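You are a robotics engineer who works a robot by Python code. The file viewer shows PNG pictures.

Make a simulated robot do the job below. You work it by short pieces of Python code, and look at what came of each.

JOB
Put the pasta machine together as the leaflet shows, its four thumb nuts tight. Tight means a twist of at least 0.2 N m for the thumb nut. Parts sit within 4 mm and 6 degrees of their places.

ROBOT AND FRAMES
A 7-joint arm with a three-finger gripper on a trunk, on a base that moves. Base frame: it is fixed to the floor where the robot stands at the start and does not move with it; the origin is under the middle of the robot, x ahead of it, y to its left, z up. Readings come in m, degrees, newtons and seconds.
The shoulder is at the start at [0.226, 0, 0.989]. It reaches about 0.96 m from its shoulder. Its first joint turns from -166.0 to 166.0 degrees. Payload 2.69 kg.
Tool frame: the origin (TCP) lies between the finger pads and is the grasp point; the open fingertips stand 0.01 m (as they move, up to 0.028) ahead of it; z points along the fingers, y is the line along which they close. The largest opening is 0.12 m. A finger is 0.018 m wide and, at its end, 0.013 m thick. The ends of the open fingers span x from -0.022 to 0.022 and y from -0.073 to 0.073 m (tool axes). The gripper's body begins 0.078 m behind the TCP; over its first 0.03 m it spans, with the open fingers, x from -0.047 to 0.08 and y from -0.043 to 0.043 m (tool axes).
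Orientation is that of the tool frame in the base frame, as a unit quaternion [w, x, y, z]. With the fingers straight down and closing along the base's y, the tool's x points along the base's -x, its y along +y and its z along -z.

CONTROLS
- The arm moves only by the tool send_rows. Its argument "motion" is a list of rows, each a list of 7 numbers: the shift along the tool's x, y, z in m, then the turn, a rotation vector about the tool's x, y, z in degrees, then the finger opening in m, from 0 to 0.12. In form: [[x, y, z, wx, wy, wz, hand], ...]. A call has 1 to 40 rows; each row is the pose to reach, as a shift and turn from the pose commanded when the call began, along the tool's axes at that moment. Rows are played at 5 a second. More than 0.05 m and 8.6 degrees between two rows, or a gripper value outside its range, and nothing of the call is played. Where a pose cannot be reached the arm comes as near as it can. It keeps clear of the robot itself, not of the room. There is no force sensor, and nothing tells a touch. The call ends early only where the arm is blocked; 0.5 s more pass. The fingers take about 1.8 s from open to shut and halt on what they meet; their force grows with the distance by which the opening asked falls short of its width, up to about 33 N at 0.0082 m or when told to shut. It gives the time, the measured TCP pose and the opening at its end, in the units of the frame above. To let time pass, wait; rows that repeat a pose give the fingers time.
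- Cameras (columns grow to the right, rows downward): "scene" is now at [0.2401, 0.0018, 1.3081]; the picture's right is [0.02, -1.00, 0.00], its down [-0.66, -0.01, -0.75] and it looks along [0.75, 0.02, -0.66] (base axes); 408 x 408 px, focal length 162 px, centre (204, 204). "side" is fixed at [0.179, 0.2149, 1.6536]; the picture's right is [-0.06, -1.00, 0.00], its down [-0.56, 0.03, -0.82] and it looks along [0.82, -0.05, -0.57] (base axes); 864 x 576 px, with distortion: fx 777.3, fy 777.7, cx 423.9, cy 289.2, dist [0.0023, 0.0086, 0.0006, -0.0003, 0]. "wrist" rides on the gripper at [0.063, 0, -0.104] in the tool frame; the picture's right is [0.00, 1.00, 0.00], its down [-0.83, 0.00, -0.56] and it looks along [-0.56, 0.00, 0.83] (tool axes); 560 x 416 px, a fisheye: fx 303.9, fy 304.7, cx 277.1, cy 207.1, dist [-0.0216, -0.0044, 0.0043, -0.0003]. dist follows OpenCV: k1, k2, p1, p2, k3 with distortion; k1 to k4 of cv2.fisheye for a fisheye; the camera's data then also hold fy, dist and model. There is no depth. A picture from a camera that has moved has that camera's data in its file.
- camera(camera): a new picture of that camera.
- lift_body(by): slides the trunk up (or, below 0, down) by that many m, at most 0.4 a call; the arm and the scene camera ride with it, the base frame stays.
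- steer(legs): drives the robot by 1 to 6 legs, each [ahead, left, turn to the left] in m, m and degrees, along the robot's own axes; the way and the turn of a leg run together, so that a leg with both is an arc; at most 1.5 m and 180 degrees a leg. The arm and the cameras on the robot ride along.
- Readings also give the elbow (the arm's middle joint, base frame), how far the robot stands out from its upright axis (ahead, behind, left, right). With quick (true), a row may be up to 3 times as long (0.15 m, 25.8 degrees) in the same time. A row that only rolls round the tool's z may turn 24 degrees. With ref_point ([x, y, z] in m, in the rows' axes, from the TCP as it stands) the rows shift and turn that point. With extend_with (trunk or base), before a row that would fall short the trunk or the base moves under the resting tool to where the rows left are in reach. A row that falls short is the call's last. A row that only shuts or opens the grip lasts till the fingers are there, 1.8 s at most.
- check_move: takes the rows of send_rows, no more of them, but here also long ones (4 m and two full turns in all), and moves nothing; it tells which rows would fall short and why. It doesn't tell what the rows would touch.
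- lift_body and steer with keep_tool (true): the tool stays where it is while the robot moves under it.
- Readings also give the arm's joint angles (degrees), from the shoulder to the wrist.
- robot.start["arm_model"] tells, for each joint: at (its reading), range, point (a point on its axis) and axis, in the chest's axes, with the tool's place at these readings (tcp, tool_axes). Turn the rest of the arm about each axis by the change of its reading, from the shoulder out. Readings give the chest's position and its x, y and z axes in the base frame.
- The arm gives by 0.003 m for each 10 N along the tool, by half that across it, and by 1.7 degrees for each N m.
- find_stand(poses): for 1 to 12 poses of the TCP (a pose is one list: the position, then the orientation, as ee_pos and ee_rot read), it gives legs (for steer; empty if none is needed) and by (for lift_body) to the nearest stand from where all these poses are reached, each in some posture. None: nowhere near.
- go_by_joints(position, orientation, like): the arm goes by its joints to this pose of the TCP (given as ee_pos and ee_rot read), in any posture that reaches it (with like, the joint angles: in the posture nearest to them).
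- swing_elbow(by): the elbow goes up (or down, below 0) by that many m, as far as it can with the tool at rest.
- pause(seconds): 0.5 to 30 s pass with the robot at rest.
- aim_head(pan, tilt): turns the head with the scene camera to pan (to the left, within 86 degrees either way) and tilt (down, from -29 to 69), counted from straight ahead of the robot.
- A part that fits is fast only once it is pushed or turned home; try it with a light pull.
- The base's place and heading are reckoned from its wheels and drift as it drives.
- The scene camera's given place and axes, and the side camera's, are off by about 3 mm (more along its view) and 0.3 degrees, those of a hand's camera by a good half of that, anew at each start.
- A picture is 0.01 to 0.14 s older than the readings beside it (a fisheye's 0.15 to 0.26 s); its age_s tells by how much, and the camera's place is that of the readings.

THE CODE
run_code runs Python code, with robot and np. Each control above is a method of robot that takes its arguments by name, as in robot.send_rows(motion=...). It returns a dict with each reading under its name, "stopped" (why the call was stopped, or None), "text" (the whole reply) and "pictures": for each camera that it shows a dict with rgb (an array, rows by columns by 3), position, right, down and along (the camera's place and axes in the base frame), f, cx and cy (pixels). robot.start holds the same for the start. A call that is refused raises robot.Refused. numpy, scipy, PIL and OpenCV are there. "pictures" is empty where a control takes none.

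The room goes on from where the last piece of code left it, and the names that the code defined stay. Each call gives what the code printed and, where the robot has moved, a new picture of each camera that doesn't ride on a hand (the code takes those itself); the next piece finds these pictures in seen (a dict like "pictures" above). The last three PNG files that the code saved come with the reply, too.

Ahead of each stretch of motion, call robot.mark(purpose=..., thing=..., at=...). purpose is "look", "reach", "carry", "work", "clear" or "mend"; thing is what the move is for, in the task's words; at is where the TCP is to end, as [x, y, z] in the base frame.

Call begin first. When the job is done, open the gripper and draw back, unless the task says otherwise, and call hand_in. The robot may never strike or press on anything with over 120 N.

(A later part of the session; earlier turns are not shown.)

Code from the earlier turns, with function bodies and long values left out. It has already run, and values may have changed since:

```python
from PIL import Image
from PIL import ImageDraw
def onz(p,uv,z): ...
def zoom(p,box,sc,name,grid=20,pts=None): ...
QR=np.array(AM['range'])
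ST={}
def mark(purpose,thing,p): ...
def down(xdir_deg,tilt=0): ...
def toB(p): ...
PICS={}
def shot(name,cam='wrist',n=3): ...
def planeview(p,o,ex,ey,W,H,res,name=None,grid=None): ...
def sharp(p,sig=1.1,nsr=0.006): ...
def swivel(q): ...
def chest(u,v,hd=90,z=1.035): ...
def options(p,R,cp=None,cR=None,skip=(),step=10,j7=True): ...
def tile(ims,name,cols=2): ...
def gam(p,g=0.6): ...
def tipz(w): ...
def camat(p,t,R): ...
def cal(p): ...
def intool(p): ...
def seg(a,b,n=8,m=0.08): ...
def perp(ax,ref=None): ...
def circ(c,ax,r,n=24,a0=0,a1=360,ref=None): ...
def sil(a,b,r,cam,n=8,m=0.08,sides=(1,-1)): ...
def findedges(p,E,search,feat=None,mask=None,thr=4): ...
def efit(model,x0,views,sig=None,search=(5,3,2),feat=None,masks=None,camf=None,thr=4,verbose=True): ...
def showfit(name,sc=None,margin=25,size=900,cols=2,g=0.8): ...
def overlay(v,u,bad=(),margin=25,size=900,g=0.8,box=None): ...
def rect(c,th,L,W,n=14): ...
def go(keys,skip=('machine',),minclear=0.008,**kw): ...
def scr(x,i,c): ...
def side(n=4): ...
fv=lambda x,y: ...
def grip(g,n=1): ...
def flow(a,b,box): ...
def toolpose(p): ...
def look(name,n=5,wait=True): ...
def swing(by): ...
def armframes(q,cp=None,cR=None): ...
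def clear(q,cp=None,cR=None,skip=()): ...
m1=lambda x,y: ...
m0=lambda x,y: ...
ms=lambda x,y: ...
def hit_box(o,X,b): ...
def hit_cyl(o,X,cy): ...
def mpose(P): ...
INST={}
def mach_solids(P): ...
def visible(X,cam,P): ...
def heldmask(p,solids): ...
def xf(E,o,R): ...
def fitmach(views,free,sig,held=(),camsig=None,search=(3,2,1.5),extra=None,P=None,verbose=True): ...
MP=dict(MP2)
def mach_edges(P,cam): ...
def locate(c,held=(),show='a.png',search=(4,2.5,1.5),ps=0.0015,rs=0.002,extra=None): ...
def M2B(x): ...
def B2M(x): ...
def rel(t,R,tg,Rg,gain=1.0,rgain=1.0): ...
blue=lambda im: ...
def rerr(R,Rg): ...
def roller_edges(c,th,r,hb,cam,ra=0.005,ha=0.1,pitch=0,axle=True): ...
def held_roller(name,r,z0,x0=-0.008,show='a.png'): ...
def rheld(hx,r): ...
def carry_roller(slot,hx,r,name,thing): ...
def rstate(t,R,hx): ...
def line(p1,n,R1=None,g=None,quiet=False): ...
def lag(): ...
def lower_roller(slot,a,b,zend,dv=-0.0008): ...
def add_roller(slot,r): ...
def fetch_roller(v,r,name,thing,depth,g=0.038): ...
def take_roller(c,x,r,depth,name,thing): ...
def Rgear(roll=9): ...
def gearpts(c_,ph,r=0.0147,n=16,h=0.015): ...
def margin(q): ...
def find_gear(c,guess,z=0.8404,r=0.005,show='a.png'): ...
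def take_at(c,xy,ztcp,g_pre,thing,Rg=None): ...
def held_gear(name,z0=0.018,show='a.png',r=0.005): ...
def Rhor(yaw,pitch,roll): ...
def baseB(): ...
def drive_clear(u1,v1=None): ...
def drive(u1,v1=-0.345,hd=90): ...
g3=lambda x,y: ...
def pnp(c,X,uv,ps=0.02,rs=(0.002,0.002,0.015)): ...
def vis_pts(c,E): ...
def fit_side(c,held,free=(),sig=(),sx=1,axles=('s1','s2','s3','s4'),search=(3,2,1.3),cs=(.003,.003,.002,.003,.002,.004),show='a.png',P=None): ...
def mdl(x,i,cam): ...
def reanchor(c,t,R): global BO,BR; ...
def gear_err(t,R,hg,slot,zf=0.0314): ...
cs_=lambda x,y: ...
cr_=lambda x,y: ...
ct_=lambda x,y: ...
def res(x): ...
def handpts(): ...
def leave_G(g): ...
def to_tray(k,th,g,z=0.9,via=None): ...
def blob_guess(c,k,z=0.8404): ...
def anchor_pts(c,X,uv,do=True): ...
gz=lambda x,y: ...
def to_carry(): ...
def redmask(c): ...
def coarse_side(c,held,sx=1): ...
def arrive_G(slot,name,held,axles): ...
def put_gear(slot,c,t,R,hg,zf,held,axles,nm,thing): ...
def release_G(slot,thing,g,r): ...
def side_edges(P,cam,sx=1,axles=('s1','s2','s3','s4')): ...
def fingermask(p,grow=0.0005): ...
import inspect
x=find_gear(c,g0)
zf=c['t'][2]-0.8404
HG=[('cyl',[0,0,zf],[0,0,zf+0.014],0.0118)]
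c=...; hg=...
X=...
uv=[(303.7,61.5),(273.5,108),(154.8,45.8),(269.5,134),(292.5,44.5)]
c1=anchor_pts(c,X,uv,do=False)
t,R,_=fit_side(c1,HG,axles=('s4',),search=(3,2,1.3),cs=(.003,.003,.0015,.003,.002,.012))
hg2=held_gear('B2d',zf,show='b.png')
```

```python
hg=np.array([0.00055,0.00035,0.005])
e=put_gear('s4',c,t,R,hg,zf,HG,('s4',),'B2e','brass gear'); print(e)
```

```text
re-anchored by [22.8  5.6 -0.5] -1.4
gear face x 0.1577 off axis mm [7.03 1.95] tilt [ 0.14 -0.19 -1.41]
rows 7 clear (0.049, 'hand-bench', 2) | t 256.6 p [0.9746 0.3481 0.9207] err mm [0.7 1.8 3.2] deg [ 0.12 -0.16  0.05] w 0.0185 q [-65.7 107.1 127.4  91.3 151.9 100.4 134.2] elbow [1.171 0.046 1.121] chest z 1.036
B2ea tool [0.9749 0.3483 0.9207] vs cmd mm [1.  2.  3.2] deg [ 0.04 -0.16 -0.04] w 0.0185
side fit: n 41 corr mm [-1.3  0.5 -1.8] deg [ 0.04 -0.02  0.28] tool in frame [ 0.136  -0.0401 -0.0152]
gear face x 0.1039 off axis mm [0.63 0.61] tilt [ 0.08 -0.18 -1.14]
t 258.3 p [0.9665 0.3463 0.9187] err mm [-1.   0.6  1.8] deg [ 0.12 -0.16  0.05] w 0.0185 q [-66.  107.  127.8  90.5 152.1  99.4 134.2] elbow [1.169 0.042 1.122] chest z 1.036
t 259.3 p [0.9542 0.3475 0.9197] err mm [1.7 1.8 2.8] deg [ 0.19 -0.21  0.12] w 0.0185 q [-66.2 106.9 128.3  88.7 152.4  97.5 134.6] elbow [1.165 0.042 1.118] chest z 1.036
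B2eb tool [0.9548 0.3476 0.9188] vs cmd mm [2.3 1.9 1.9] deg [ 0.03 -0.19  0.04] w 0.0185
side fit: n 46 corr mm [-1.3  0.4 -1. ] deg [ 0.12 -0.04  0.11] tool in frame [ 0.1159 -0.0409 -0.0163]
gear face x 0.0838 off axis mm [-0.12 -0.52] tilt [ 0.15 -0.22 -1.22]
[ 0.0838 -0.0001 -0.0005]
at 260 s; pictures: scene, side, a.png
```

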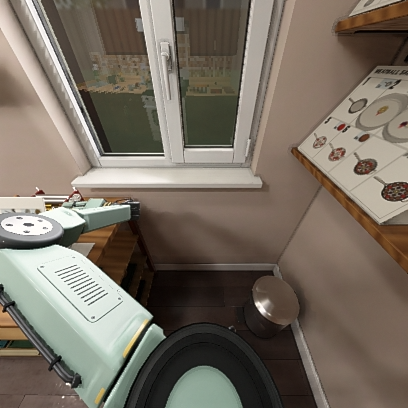

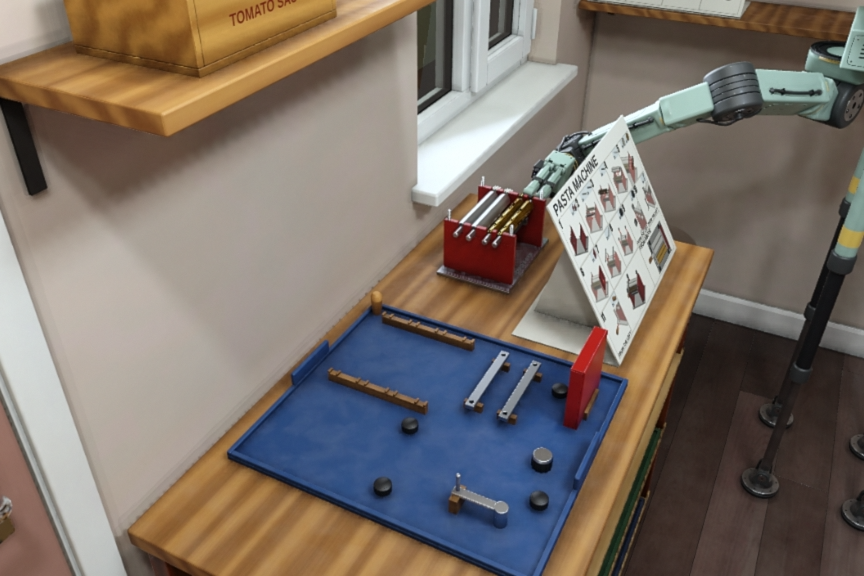

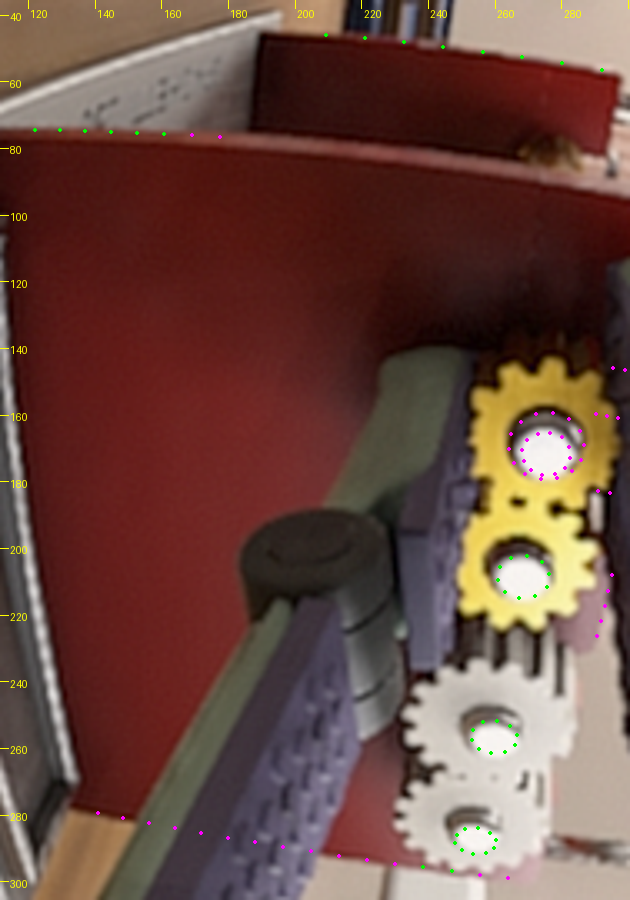

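```python
for k,p in PICS.items():
    try:
        t,R=toolpose(p); print(k,t.round(3),'z',R[:,2].round(2),'x',R[:,0].round(2),round(p['w'],3))
    except Exception as e: print(k,e)
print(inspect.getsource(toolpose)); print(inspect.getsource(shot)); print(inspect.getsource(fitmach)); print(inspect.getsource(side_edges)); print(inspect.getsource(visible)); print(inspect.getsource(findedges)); print(MP); print(INST)
```

```text
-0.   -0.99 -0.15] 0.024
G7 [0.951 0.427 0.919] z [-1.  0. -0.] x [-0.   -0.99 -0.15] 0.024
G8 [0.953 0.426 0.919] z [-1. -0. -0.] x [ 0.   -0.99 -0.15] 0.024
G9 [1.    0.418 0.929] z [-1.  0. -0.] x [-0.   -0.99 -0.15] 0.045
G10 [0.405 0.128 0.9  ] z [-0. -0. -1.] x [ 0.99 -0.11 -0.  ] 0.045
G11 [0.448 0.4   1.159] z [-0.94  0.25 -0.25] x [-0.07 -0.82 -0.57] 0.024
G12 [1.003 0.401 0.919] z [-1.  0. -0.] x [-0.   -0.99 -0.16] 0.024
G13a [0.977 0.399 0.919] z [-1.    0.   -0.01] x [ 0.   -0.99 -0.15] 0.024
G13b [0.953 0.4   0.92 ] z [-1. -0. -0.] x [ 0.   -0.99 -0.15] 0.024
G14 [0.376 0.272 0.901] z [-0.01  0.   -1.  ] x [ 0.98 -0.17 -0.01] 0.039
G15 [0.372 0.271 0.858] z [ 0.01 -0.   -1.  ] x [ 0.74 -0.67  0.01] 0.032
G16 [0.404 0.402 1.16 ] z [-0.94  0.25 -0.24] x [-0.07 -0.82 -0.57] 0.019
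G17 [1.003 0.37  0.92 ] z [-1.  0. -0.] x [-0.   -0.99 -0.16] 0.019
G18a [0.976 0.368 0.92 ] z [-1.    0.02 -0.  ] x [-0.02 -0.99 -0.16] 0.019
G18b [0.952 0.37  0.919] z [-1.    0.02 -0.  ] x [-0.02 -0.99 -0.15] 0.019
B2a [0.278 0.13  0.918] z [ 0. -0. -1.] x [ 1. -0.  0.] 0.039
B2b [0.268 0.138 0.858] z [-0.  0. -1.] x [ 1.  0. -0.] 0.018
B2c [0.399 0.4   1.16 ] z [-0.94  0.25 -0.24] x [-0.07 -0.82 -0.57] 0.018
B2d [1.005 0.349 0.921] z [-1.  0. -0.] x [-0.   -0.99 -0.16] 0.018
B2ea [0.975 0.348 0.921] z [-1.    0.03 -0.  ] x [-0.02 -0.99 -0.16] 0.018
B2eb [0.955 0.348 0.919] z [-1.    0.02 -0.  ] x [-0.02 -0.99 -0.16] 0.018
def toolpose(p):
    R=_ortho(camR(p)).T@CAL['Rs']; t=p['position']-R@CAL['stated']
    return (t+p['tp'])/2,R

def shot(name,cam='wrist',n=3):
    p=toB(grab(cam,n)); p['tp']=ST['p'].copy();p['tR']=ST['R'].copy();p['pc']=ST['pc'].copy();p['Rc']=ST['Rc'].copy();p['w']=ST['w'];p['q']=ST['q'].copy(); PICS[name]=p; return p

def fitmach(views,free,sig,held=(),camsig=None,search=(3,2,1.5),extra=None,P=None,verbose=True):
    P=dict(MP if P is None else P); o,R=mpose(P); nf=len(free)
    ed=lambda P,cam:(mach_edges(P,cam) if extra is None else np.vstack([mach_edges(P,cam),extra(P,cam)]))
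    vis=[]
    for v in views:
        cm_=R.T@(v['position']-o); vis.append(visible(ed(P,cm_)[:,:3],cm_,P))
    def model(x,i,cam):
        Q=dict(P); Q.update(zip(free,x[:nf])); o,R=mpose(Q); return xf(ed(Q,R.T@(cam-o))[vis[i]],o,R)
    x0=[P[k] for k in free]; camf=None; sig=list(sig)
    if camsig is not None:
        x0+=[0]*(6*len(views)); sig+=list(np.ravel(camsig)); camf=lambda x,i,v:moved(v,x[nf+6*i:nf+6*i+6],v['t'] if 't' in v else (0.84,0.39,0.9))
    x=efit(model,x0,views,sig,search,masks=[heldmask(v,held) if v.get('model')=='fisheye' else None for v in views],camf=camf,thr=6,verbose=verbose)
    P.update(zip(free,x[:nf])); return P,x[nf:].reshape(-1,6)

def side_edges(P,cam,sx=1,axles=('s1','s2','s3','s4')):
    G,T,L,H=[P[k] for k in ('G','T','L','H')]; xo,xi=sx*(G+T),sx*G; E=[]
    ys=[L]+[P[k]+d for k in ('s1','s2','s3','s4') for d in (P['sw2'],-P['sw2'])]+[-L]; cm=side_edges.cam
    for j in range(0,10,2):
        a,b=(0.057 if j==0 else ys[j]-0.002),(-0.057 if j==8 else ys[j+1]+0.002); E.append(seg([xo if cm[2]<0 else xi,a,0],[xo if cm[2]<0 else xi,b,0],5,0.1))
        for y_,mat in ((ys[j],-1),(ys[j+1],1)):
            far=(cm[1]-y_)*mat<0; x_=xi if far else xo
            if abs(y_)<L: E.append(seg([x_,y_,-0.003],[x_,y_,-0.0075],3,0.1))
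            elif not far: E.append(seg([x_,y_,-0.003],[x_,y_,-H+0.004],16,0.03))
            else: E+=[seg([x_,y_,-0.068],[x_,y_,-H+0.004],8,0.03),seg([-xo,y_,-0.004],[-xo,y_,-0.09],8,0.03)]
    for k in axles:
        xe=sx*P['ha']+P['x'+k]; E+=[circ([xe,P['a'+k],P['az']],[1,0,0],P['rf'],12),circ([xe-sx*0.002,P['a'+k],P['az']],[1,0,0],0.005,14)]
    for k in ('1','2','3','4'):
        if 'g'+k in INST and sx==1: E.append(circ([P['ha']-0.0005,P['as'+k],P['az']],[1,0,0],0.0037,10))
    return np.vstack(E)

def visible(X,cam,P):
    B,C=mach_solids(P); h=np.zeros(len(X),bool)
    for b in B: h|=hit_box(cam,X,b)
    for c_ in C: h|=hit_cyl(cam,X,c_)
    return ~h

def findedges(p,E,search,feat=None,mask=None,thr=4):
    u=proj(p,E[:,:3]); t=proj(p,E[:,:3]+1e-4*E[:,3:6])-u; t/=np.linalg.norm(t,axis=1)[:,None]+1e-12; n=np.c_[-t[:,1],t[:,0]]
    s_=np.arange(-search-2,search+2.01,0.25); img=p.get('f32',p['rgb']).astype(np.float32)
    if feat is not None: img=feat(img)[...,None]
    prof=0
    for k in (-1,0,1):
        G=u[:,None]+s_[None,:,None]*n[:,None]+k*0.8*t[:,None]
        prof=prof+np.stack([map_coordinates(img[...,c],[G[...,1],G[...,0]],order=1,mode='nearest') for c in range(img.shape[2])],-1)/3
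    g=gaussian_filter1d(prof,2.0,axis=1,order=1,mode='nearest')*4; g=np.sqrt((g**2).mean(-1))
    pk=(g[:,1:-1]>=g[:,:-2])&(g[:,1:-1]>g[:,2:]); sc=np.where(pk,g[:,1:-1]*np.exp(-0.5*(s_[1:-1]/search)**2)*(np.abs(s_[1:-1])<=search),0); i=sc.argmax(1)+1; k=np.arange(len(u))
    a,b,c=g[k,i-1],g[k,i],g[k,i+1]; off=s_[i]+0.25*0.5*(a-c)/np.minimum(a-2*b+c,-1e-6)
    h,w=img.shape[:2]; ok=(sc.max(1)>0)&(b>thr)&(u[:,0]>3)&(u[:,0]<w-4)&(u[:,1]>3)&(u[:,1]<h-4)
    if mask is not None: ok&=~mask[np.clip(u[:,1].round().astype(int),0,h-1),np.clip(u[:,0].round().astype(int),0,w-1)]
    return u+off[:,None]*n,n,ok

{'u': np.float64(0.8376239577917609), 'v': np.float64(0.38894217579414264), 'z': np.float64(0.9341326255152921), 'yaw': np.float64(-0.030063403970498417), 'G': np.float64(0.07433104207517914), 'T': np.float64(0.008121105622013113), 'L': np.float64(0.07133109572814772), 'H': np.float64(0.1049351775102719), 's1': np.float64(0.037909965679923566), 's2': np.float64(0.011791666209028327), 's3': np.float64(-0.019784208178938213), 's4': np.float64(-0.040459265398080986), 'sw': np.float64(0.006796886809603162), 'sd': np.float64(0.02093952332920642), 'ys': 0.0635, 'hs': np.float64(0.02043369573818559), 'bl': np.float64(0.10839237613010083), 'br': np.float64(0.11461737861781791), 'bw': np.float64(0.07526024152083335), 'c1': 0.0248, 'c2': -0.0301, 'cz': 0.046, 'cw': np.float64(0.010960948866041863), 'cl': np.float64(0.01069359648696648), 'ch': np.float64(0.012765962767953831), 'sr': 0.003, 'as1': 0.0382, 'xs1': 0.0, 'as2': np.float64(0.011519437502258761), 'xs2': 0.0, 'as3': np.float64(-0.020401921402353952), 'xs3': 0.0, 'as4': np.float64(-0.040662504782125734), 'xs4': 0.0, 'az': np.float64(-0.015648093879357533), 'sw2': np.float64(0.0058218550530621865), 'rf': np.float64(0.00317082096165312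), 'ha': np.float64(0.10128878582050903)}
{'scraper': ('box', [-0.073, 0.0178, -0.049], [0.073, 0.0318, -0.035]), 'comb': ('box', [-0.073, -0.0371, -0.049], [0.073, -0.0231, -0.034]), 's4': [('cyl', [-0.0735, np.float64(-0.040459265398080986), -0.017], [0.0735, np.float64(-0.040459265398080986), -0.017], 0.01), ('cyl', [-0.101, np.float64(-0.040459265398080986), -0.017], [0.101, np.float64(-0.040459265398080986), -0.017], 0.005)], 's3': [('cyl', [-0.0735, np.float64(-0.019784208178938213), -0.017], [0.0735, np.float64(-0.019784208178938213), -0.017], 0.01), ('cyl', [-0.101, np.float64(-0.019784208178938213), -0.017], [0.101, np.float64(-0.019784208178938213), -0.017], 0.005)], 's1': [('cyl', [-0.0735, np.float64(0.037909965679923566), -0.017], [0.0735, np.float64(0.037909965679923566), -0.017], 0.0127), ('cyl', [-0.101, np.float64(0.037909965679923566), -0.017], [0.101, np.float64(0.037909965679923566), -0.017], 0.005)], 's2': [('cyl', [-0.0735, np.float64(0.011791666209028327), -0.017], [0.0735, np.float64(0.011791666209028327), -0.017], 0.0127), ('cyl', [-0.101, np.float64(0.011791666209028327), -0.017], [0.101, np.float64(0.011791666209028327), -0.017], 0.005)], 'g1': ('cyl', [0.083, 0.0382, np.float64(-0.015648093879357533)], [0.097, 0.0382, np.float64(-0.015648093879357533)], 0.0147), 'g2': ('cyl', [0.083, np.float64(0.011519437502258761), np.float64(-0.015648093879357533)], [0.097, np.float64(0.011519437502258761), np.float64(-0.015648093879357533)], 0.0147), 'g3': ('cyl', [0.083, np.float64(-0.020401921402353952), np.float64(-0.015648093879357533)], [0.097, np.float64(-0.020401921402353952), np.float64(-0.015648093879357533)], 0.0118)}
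at 260 s; pictures: none, as the robot has not moved
```

```python
for k,p in PICS.items():
    t,R=toolpose(p)
    if k=='G7': break
    print(k,t.round(3),'z',R[:,2].round(1),'x',R[:,0].round(1),round(p['w'],3))
import os; print(sorted(os.listdir('.')))
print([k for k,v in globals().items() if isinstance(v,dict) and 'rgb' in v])
```

```text
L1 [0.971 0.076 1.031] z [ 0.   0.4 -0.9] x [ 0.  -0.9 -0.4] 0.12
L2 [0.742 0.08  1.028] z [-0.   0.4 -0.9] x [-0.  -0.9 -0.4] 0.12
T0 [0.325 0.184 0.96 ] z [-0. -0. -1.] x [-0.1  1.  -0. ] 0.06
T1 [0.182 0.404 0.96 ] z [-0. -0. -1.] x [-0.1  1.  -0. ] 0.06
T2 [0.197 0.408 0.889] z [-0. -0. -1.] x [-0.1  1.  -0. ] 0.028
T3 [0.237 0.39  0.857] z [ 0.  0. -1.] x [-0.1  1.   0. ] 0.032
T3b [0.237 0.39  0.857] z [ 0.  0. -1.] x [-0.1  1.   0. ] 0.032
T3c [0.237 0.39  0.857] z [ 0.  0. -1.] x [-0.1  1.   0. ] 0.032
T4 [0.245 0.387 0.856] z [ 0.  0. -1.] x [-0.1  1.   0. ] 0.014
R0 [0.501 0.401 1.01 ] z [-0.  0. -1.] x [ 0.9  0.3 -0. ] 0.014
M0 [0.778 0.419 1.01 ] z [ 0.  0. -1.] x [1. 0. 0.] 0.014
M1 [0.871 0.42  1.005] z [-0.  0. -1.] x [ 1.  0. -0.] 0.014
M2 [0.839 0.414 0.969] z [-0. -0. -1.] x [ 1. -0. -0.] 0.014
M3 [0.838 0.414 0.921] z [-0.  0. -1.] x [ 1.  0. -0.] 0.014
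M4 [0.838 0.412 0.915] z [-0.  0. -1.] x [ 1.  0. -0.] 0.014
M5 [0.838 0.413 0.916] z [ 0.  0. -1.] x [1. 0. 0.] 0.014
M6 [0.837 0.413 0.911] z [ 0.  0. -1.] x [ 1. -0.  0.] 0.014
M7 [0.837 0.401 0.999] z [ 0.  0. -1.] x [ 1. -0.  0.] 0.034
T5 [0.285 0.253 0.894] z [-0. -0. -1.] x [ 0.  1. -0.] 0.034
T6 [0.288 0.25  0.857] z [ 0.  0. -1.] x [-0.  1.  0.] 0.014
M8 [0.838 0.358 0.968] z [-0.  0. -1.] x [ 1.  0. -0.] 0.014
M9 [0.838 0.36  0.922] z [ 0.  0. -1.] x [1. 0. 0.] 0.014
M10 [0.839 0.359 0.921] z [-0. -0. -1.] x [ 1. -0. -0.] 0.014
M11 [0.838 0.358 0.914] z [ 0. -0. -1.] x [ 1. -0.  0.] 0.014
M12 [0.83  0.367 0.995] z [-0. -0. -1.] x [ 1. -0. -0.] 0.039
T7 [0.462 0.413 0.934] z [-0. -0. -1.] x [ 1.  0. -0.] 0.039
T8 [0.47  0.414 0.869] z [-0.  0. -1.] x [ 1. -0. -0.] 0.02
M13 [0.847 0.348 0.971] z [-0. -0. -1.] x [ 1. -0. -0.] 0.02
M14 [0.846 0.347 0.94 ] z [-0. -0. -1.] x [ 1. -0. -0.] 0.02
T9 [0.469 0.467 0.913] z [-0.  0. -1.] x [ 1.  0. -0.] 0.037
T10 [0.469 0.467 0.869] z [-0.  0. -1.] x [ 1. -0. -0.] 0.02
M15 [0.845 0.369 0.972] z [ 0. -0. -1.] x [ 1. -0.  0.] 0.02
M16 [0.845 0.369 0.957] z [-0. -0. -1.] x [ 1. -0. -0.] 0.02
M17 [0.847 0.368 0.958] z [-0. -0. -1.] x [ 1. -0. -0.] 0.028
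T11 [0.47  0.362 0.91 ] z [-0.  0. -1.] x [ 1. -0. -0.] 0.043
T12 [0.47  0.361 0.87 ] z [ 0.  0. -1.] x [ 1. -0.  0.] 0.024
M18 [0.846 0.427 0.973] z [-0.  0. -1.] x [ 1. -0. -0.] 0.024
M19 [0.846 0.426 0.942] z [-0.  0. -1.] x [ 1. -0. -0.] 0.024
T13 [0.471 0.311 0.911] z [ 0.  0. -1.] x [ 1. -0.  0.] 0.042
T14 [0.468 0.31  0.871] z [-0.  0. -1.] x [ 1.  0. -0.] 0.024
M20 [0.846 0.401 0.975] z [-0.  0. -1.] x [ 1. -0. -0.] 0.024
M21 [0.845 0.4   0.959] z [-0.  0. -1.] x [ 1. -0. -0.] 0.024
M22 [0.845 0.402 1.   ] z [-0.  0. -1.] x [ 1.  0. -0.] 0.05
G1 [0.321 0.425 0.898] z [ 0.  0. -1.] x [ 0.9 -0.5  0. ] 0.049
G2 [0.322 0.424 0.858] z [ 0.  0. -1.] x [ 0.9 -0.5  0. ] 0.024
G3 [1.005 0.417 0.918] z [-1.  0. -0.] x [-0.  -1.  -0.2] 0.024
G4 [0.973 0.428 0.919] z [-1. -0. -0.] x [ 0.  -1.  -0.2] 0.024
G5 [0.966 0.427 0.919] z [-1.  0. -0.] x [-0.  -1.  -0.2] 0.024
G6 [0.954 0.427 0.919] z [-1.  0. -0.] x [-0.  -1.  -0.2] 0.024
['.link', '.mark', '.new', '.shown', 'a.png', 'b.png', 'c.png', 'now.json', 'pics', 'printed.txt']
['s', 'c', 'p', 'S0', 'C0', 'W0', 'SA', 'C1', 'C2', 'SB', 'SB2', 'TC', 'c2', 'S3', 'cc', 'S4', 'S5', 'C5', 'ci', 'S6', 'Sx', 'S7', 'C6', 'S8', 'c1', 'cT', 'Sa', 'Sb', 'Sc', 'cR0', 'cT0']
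at 260 s; pictures: none, as the robot has not moved
```

```python
def vw(n,box,sc,g=0.8,grid=20):
    import io; b=io.BytesIO(); b.name='x.png'; p=PICS[n] if isinstance(n,str) else n
    return zoom(gam(sharp(p,1.0,0.012),g),box,sc,b,grid)
tile([vw('L1',(0,0,560,330),2.0),vw('L2',(0,0,560,330),2.0)],'a.png',1)
tile([vw(n,(130,0,430,170),2.6,0.6) for n in ('M1','M7','M12','M22','M2','M8')],'b.png',2)
```

```text
at 260 s; pictures: a.png, b.png
```

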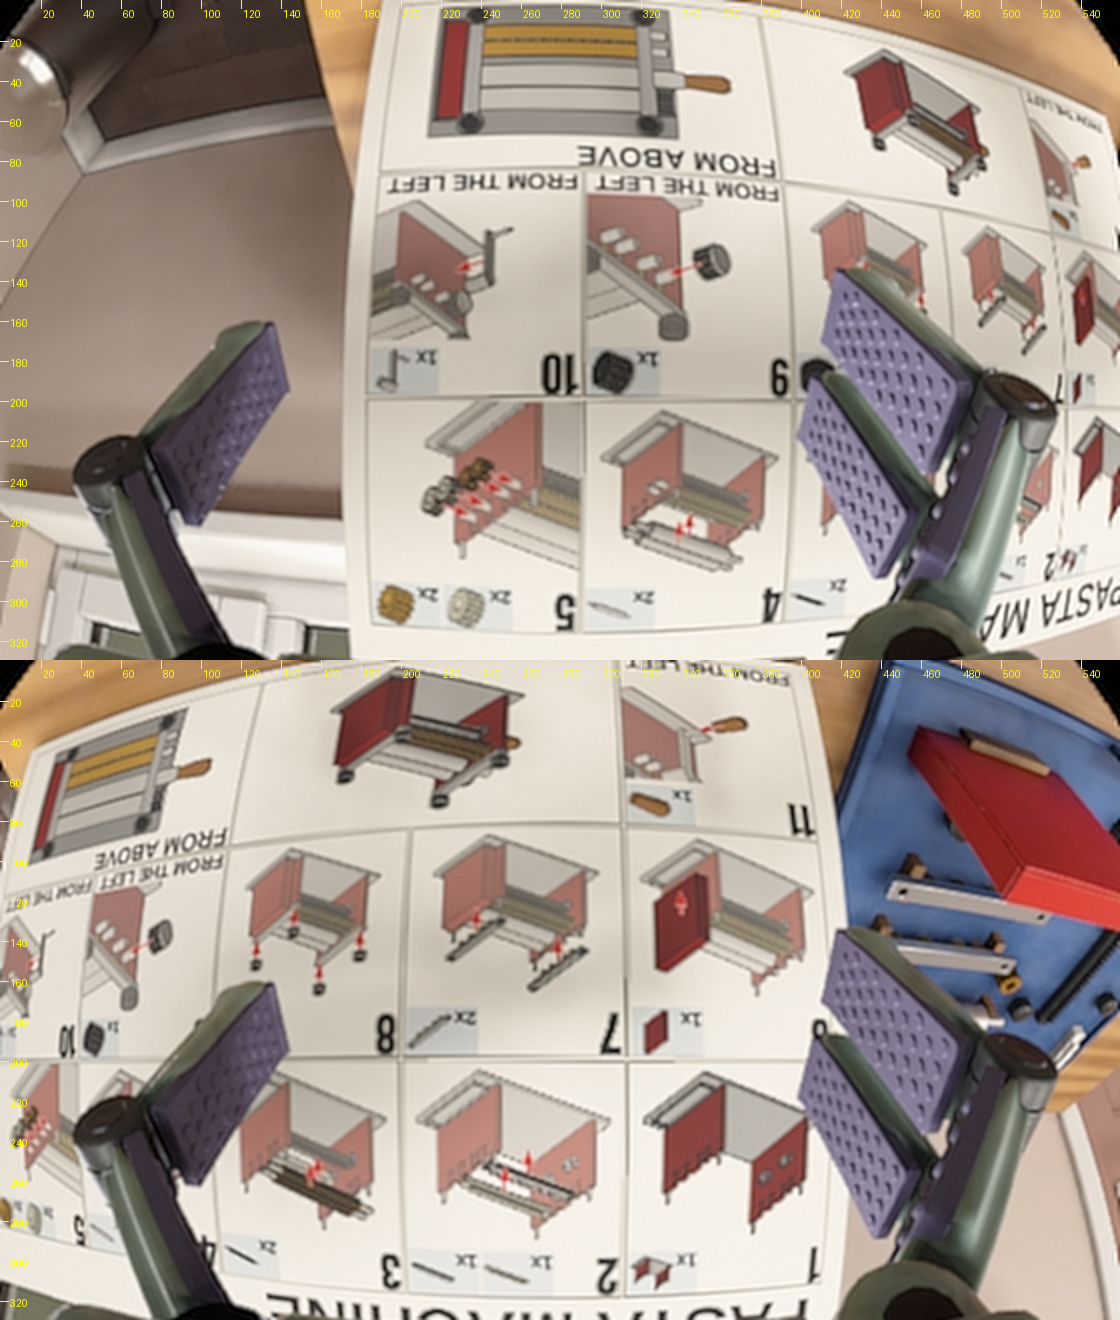

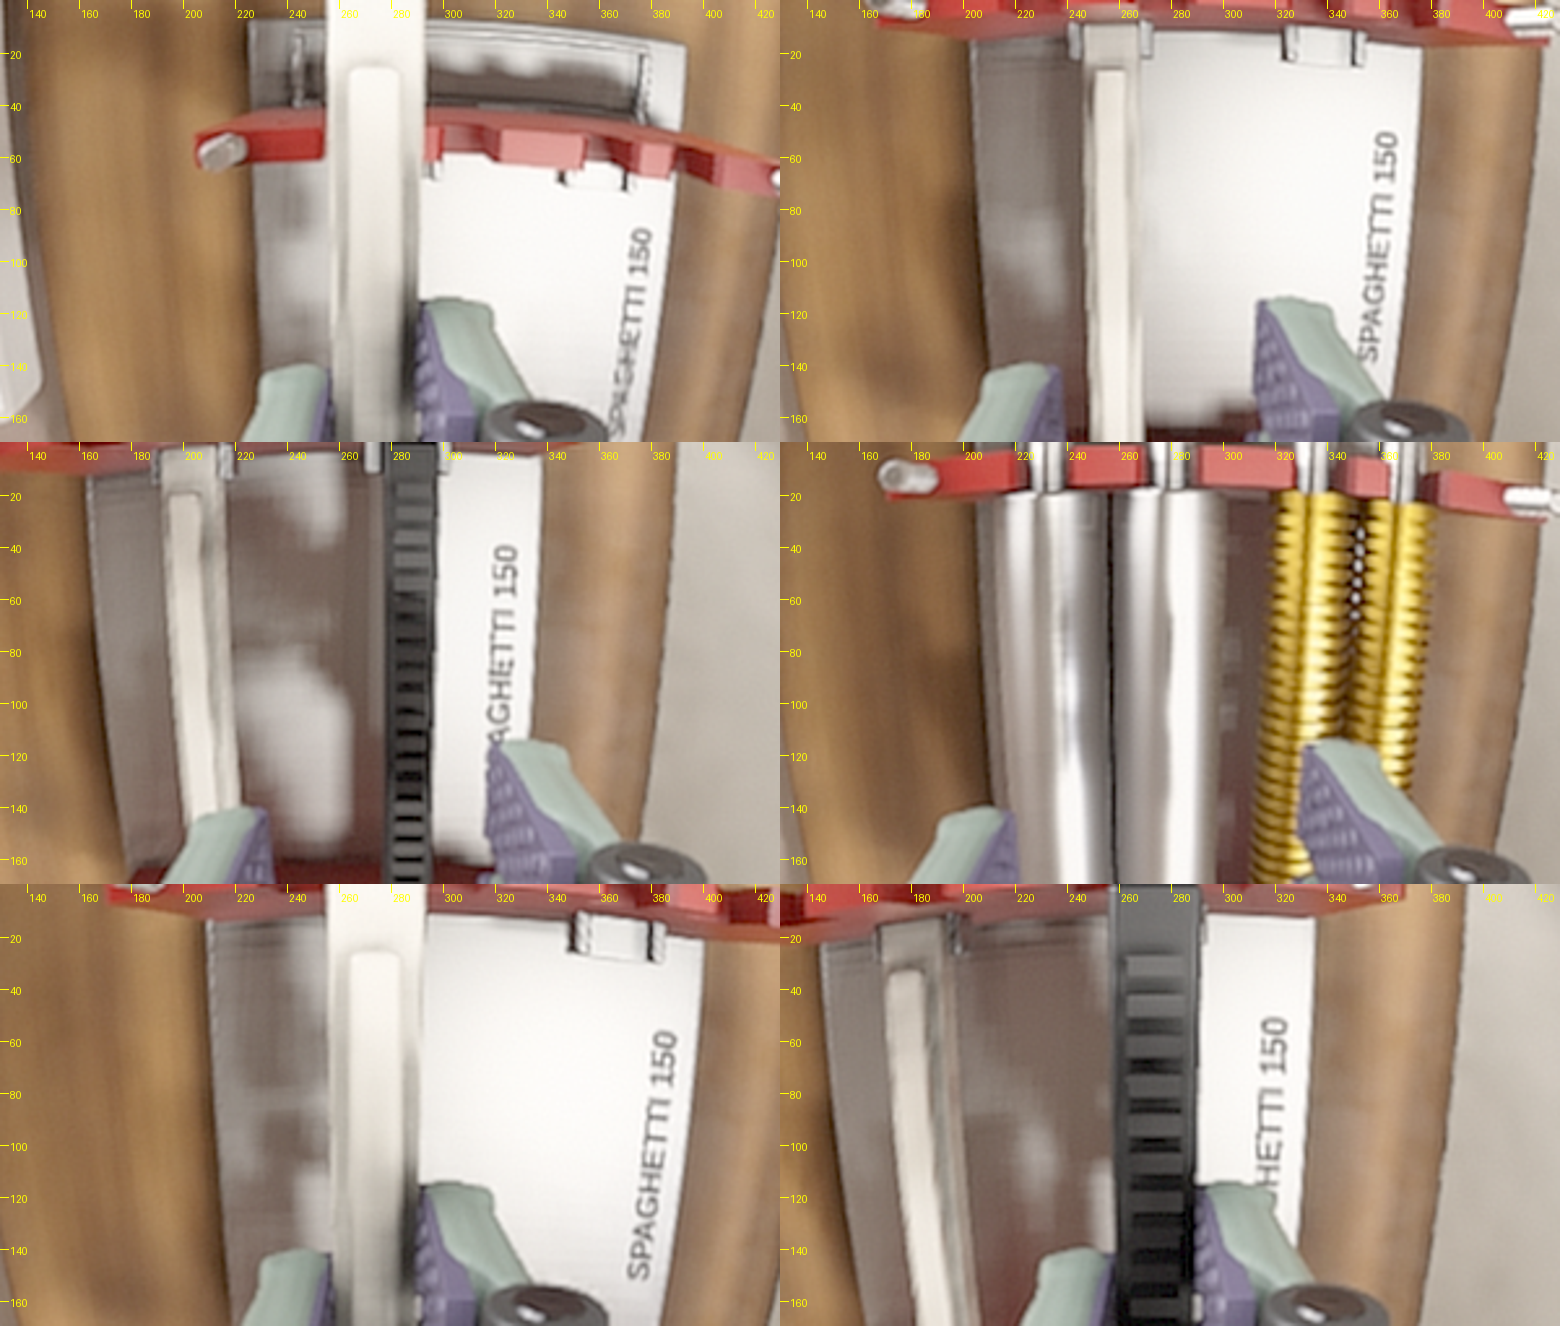

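```python
def gridview(c,o,ex,ey,W,H,res,lab,step=0.005,g=0.7,sh=True):
    im=planeview(gam(sharp(c,1.0,0.012) if sh else c,g),o,ex,ey,W,H,res); im=Image.fromarray(im); d=ImageDraw.Draw(im)
    (a0,sa),(b0,sb)=lab
    for k in range(-400,400):
        a=k*step; X=(a-a0)*sa/res
        if 0<=X<im.size[0]: d.line([(X,0),(X,7 if k%2 else 14)],fill=(255,255,0)); (k%2==0) and d.text((X+2,12),'%d'%round(a*1000),fill=(255,255,0))
        Y=(a-b0)*sb/res
        if 0<=Y<im.size[1]: d.line([(0,Y),(7 if k%2 else 14,Y)],fill=(255,255,0)); (k%2==0) and d.text((16,Y-5),'%d'%round(a*1000),fill=(255,255,0))
    return im
sv=dict(INST); INST.clear()
HS=[('box',[-0.075,-0.008,0.01],[0.075,0.008,0.035])]
cM=cal('M1'); t,R=locate(cM,HS,show=None); cM=camat(cM,t,R); INST.update(sv)
ims=[gridview(cM,M2B([0.125,0.085,z]),[0,-1,0],[-1,0,0],0.17,0.055,0.00012,((0.085,-1),(0.125,-1)),g=1.0) for z in (-MP['H']+0.006,-MP['H'])]
tile(ims,'a.png',1)
cL=cal('L1'); o=np.array([0.834,0.146,0.953]); ey=-np.array([0,0.5,0.866])
im=gridview(cL,o+[0.03,0,0]-ey*(-0.04),[1,0,0],ey,0.19,0.12,0.00014,((0,1),(0,1)),g=1.0); im.save('b.png')
```

```text
locate: n 82 corr mm [-0.   0.6  0.2] deg [-0.15 -0.06  0.03] tool in frame [0.0333 0.0312 0.071 ]
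at 260 s; pictures: a.png, b.png
```

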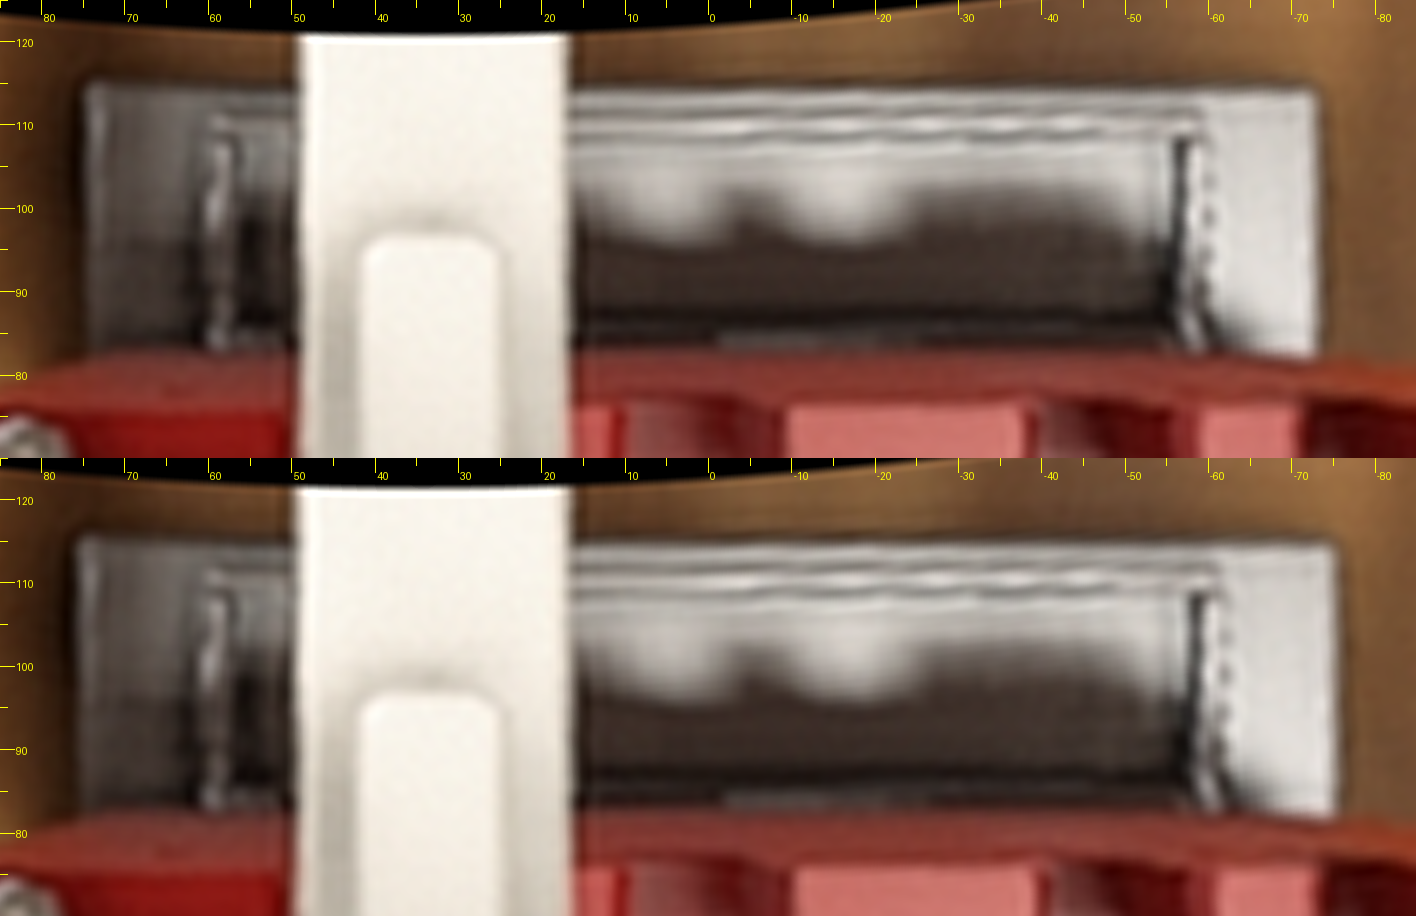

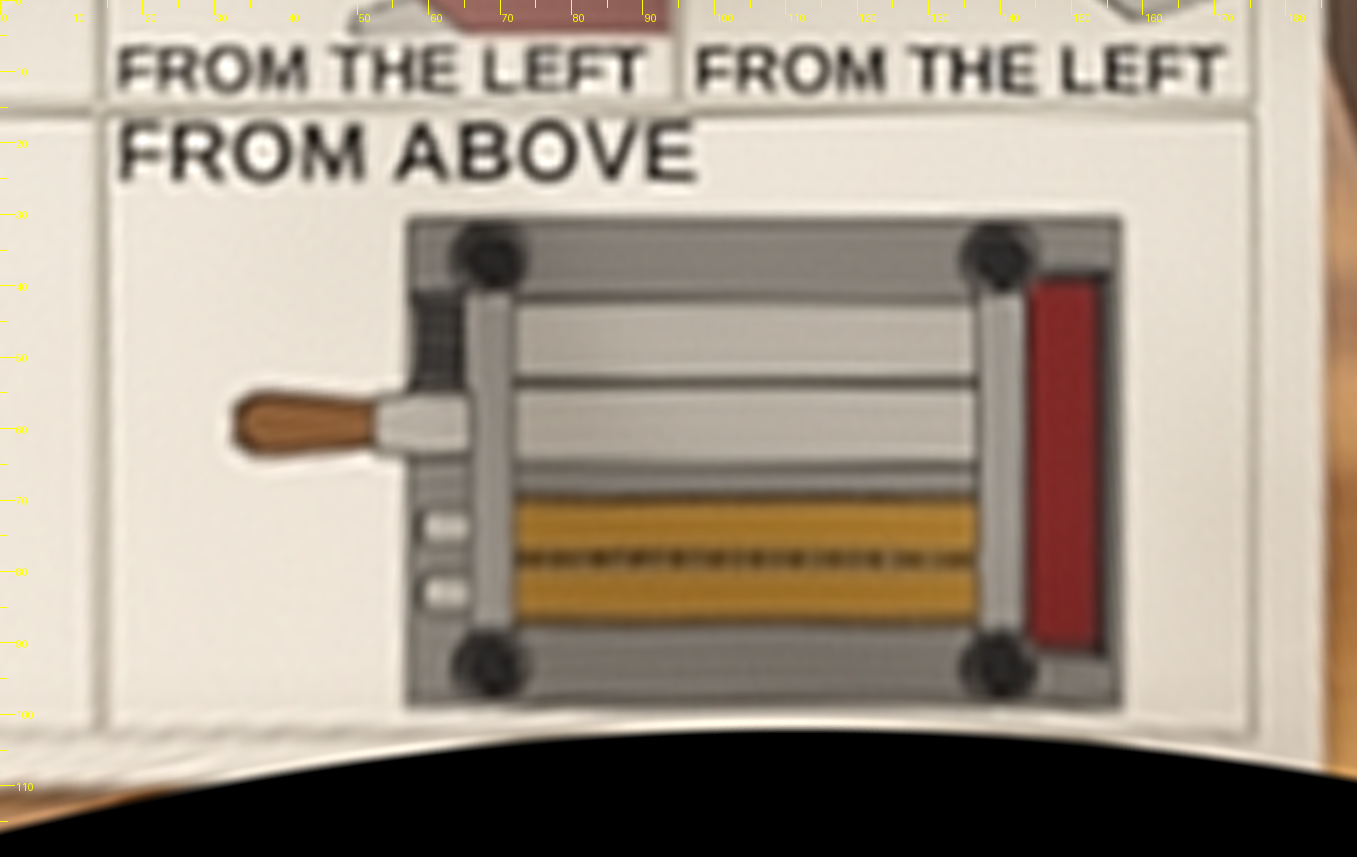

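```python
T_={'cov pick':([0.5,0.088,0.93],down(-90)),'cov put':([0.944,0.389,0.932],down(0)),'cov hi':([0.96,0.389,1.06],down(0)),'barR':([0.916,0.389,0.965],down(-90)),'nutRR':([0.916,0.4525,0.968],down(0)),'nutRF':([0.916,0.3255,0.968],down(0)),'nutLF':([0.759,0.3255,0.968],down(0)),'n1':([0.213,0.285,0.86],down(0)),'n3':([0.287,0.088,0.86],down(0)),'bar':([0.47,0.187,0.868],down(0))}
for u0 in (0.62,0.68,0.74,0.80):
    cp,cR=chest(u0,-0.35); print('stand',u0)
    for k,(p_,R_) in T_.items():
        o=[x for x in options(p_,R_,cp,cR,skip=('machine','cover'),j7=False) if x[0]==1 and x[1] in (30,50,60,70,80,90)]
        print('  ',k,[(x[1],x[2][0],x[2][1][:7],int(x[3][1]),int(x[3][3]),int(x[3][5]),int(x[3][6])) for x in o])
print(QR, swivel(ST['q']))
```

```text
stand 0.62
   cov pick [(60, 0.098, 'hand-le', 123, 146, 73, 149), (70, 0.098, 'hand-le', 115, 146, 81, 143), (80, 0.098, 'hand-le', 106, 146, 89, 138), (90, 0.098, 'hand-le', 97, 146, 97, 134)]
   cov put [(50, 0.071, 'elbow-l', 122, 72, 78, 30), (60, 0.043, 'elbow-l', 117, 72, 83, 26), (70, 0.013, 'elbow-l', 111, 72, 88, 23), (80, -0.017, 'elbow-l', 105, 72, 94, 21), (90, -0.045, 'elbow-l', 99, 72, 99, 20)]
   cov hi [(70, 0.062, 'elbow-l', 119, 56, 101, 29), (80, 0.039, 'elbow-l', 114, 56, 105, 27), (90, 0.016, 'elbow-l', 110, 56, 110, 26)]
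   barR [(60, 0.062, 'elbow-l', 120, 74, 85, 118), (70, 0.032, 'elbow-l', 114, 74, 90, 115), (80, 0.002, 'elbow-l', 108, 74, 96, 113), (90, -0.027, 'elbow-l', 102, 74, 102, 111)]
   nutRR [(50, 0.057, 'elbow-l', 120, 55, 86, 41), (60, 0.036, 'elbow-l', 116, 55, 89, 39), (70, 0.014, 'elbow-l', 112, 55, 93, 36), (80, -0.008, 'elbow-l', 107, 55, 98, 35), (90, -0.03, 'elbow-l', 102, 55, 102, 34)]
   nutRF [(60, 0.057, 'hand-le', 123, 88, 83, 19), (70, 0.053, 'elbow-l', 116, 88, 89, 15), (80, 0.02, 'elbow-l', 109, 88, 95, 12), (90, -0.01, 'elbow-l', 102, 88, 102, 11)]
   nutLF [(70, 0.057, 'hand-le', 117, 103, 87, 25), (80, 0.057, 'hand-le', 109, 103, 94, 21), (90, 0.041, 'fore-le', 102, 103, 102, 19)]
   n1 [(50, 0.115, 'hand-be', 120, 84, 69, 101), (60, 0.115, 'hand-be', 114, 84, 75, 97), (70, 0.114, 'hand-be', 107, 84, 81, 95), (80, 0.114, 'hand-be', 101, 84, 87, 93), (90, 0.114, 'hand-be', 94, 84, 94, 92)]
   n3 [(60, 0.114, 'hand-be', 120, 124, 68, 92), (70, 0.114, 'hand-be', 111, 124, 76, 88), (80, 0.114, 'hand-be', 102, 124, 85, 86), (90, 0.114, 'hand-be', 94, 124, 94, 85)]
   bar [(60, 0.062, 'hand-le', 121, 132, 68, 56), (70, 0.062, 'hand-le', 112, 132, 76, 53), (80, 0.062, 'hand-le', 103, 132, 85, 50), (90, 0.062, 'hand-le', 94, 132, 94, 48)]
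stand 0.68
   cov pick [(70, 0.098, 'hand-le', 115, 140, 81, 156), (80, 0.098, 'hand-le', 106, 140, 89, 152), (90, 0.098, 'hand-le', 98, 140, 98, 148)]
   cov put [(60, 0.055, 'elbow-l', 119, 81, 81, 28), (70, 0.021, 'elbow-l', 112, 81, 87, 25), (80, -0.014, 'elbow-l', 106, 81, 93, 22), (90, -0.047, 'elbow-l', 99, 81, 99, 21)]
   cov hi [(70, 0.071, 'elbow-l', 120, 66, 99, 29), (80, 0.043, 'elbow-l', 115, 66, 104, 27), (90, 0.015, 'elbow-l', 109, 66, 109, 25)]
   barR [(60, 0.073, 'hand-le', 121, 82, 84, 120), (70, 0.04, 'elbow-l', 115, 82, 89, 117), (80, 0.005, 'elbow-l', 108, 82, 95, 114), (90, -0.029, 'elbow-l', 102, 82, 102, 113)]
   nutRR [(50, 0.063, 'wrist-w', 123, 64, 83, 43), (60, 0.05, 'elbow-l', 118, 64, 87, 40), (70, 0.023, 'elbow-l', 113, 64, 92, 37), (80, -0.004, 'elbow-l', 108, 64, 97, 35), (90, -0.03, 'elbow-l', 102, 64, 102, 34)]
   nutRF [(70, 0.057, 'hand-le', 116, 95, 88, 18), (80, 0.022, 'elbow-l', 109, 95, 95, 15), (90, -0.013, 'elbow-l', 102, 95, 102, 12)]
   nutLF [(70, 0.057, 'hand-le', 117, 106, 87, 31), (80, 0.055, 'fore-le', 109, 106, 94, 27), (90, 0.034, 'fore-le', 101, 106, 101, 25)]
   n1 [(50, 0.115, 'hand-be', 117, 71, 72, 110), (60, 0.115, 'hand-be', 111, 71, 77, 107), (70, 0.114, 'hand-be', 106, 71, 83, 104), (80, 0.114, 'hand-be', 100, 71, 88, 103), (90, 0.114, 'hand-be', 94, 71, 94, 102)]
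   n3 [(60, 0.115, 'hand-be', 119, 114, 69, 100), (70, 0.114, 'hand-be', 110, 114, 77, 97), (80, 0.114, 'hand-be', 102, 114, 85, 95), (90, 0.114, 'hand-be', 94, 114, 94, 94)]
   bar [(60, 0.062, 'hand-le', 121, 127, 68, 67), (70, 0.062, 'hand-le', 112, 127, 77, 64), (80, 0.062, 'hand-le', 103, 127, 85, 61), (90, 0.062, 'hand-le', 94, 127, 94, 59)]
stand 0.74
   cov pick [(70, 0.098, 'hand-le', 116, 134, 81, 167), (80, 0.098, 'hand-le', 107, 134, 89, 163), (90, 0.098, 'hand-le', 98, 134, 98, 159)]
   cov put [(60, 0.066, 'elbow-l', 120, 87, 80, 30), (70, 0.029, 'elbow-l', 113, 87, 86, 27), (80, -0.01, 'elbow-l', 106, 87, 92, 25), (90, -0.049, 'elbow-l', 99, 87, 99, 23)]
   cov hi [(70, 0.08, 'elbow-l', 121, 74, 98, 31), (80, 0.048, 'elbow-l', 115, 74, 103, 29), (90, 0.016, 'elbow-l', 109, 74, 109, 26)]
   barR [(60, 0.073, 'hand-le', 122, 87, 82, 123), (70, 0.048, 'elbow-l', 115, 87, 89, 120), (80, 0.01, 'elbow-l', 108, 87, 95, 117), (90, -0.029, 'elbow-l', 102, 87, 102, 115)]
   nutRR [(60, 0.06, 'elbow-l', 119, 71, 86, 42), (70, 0.031, 'elbow-l', 114, 71, 91, 39), (80, 0.0, 'elbow-l', 108, 71, 96, 37), (90, -0.031, 'elbow-l', 102, 71, 102, 36)]
   nutRF [(70, 0.057, 'hand-le', 117, 101, 87, 22), (80, 0.027, 'elbow-l', 109, 101, 94, 18), (90, -0.012, 'elbow-l', 102, 101, 102, 16)]
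   nutLF [(70, 0.057, 'hand-le', 117, 107, 86, 38), (80, 0.054, 'fore-le', 109, 107, 94, 34), (90, 0.03, 'fore-le', 101, 107, 101, 31)]
   n1 [(30, 0.115, 'hand-be', 118, 55, 71, 127), (50, 0.115, 'hand-be', 112, 55, 77, 120), (60, 0.115, 'hand-be', 108, 55, 81, 118), (70, 0.114, 'hand-be', 103, 55, 85, 116), (80, 0.114, 'hand-be', 99, 55, 89, 114), (90, 0.114, 'hand-be', 94, 55, 94, 114)]
   n3 [(60, 0.115, 'hand-be', 117, 102, 71, 109), (70, 0.114, 'hand-be', 109, 102, 79, 106), (80, 0.114, 'hand-be', 102, 102, 86, 104), (90, 0.114, 'hand-be', 94, 102, 94, 103)]
   bar [(60, 0.062, 'hand-le', 120, 120, 69, 77), (70, 0.062, 'hand-le', 111, 120, 77, 74), (80, 0.062, 'hand-le', 103, 120, 86, 71), (90, 0.062, 'hand-le', 94, 120, 94, 70)]
stand 0.8
   cov pick [(70, 0.098, 'hand-le', 116, 125, 82, 177), (80, 0.098, 'hand-le', 107, 125, 90, 173), (90, 0.098, 'hand-le', 98, 125, 98, 170)]
   cov put [(60, 0.07, 'fore-le', 121, 92, 79, 34), (70, 0.04, 'elbow-l', 113, 92, 85, 31), (80, -0.0, 'elbow-l', 106, 92, 92, 29), (90, -0.037, 'elbow-l', 99, 92, 99, 27)]
   cov hi [(70, 0.089, 'elbow-l', 122, 79, 97, 35), (80, 0.054, 'elbow-l', 115, 79, 103, 32), (90, 0.019, 'elbow-l', 109, 79, 109, 29)]
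   barR [(60, 0.073, 'hand-le', 123, 91, 82, 128), (70, 0.06, 'elbow-l', 116, 91, 88, 124), (80, 0.021, 'elbow-l', 109, 91, 95, 122), (90, -0.017, 'elbow-l', 102, 91, 102, 120)]
   nutRR [(60, 0.063, 'wrist-w', 120, 75, 85, 46), (70, 0.039, 'elbow-l', 114, 75, 90, 43), (80, 0.006, 'elbow-l', 108, 75, 96, 41), (90, -0.027, 'elbow-l', 102, 75, 102, 39)]
   nutRF [(70, 0.057, 'hand-le', 117, 104, 87, 27), (80, 0.04, 'elbow-l', 109, 104, 94, 23), (90, 0.001, 'elbow-l', 101, 104, 101, 21)]
   nutLF [(70, 0.057, 'hand-le', 117, 107, 87, 45), (80, 0.057, 'hand-le', 109, 107, 94, 42), (90, 0.033, 'fore-le', 101, 107, 101, 39)]
   n1 [(50, 0.115, 'hand-be', 102, 24, 86, 135), (60, 0.115, 'hand-be', 100, 24, 88, 134), (70, 0.114, 'hand-be', 98, 24, 90, 133), (80, 0.114, 'hand-be', 96, 24, 92, 132), (90, 0.114, 'hand-be', 94, 24, 94, 132)]
   n3 [(50, 0.115, 'hand-be', 121, 90, 67, 121), (60, 0.115, 'hand-be', 115, 90, 74, 117), (70, 0.114, 'hand-be', 108, 90, 80, 115), (80, 0.114, 'hand-be', 101, 90, 87, 113), (90, 0.114, 'hand-be', 94, 90, 94, 112)]
   bar [(60, 0.062, 'hand-le', 119, 112, 70, 87), (70, 0.062, 'hand-le', 111, 112, 78, 83), (80, 0.062, 'hand-le', 103, 112, 86, 81), (90, 0.062, 'hand-le', 94, 112, 94, 80)]
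[[-164.  164.]
 [ -66.  124.]
 [-147.  147.]
 [   2.  147.]
 [-164.  164.]
 [-115.  115.]
 [-172.  172.]] 50.125984907964664
at 260 s; pictures: none, as the robot has not moved
```

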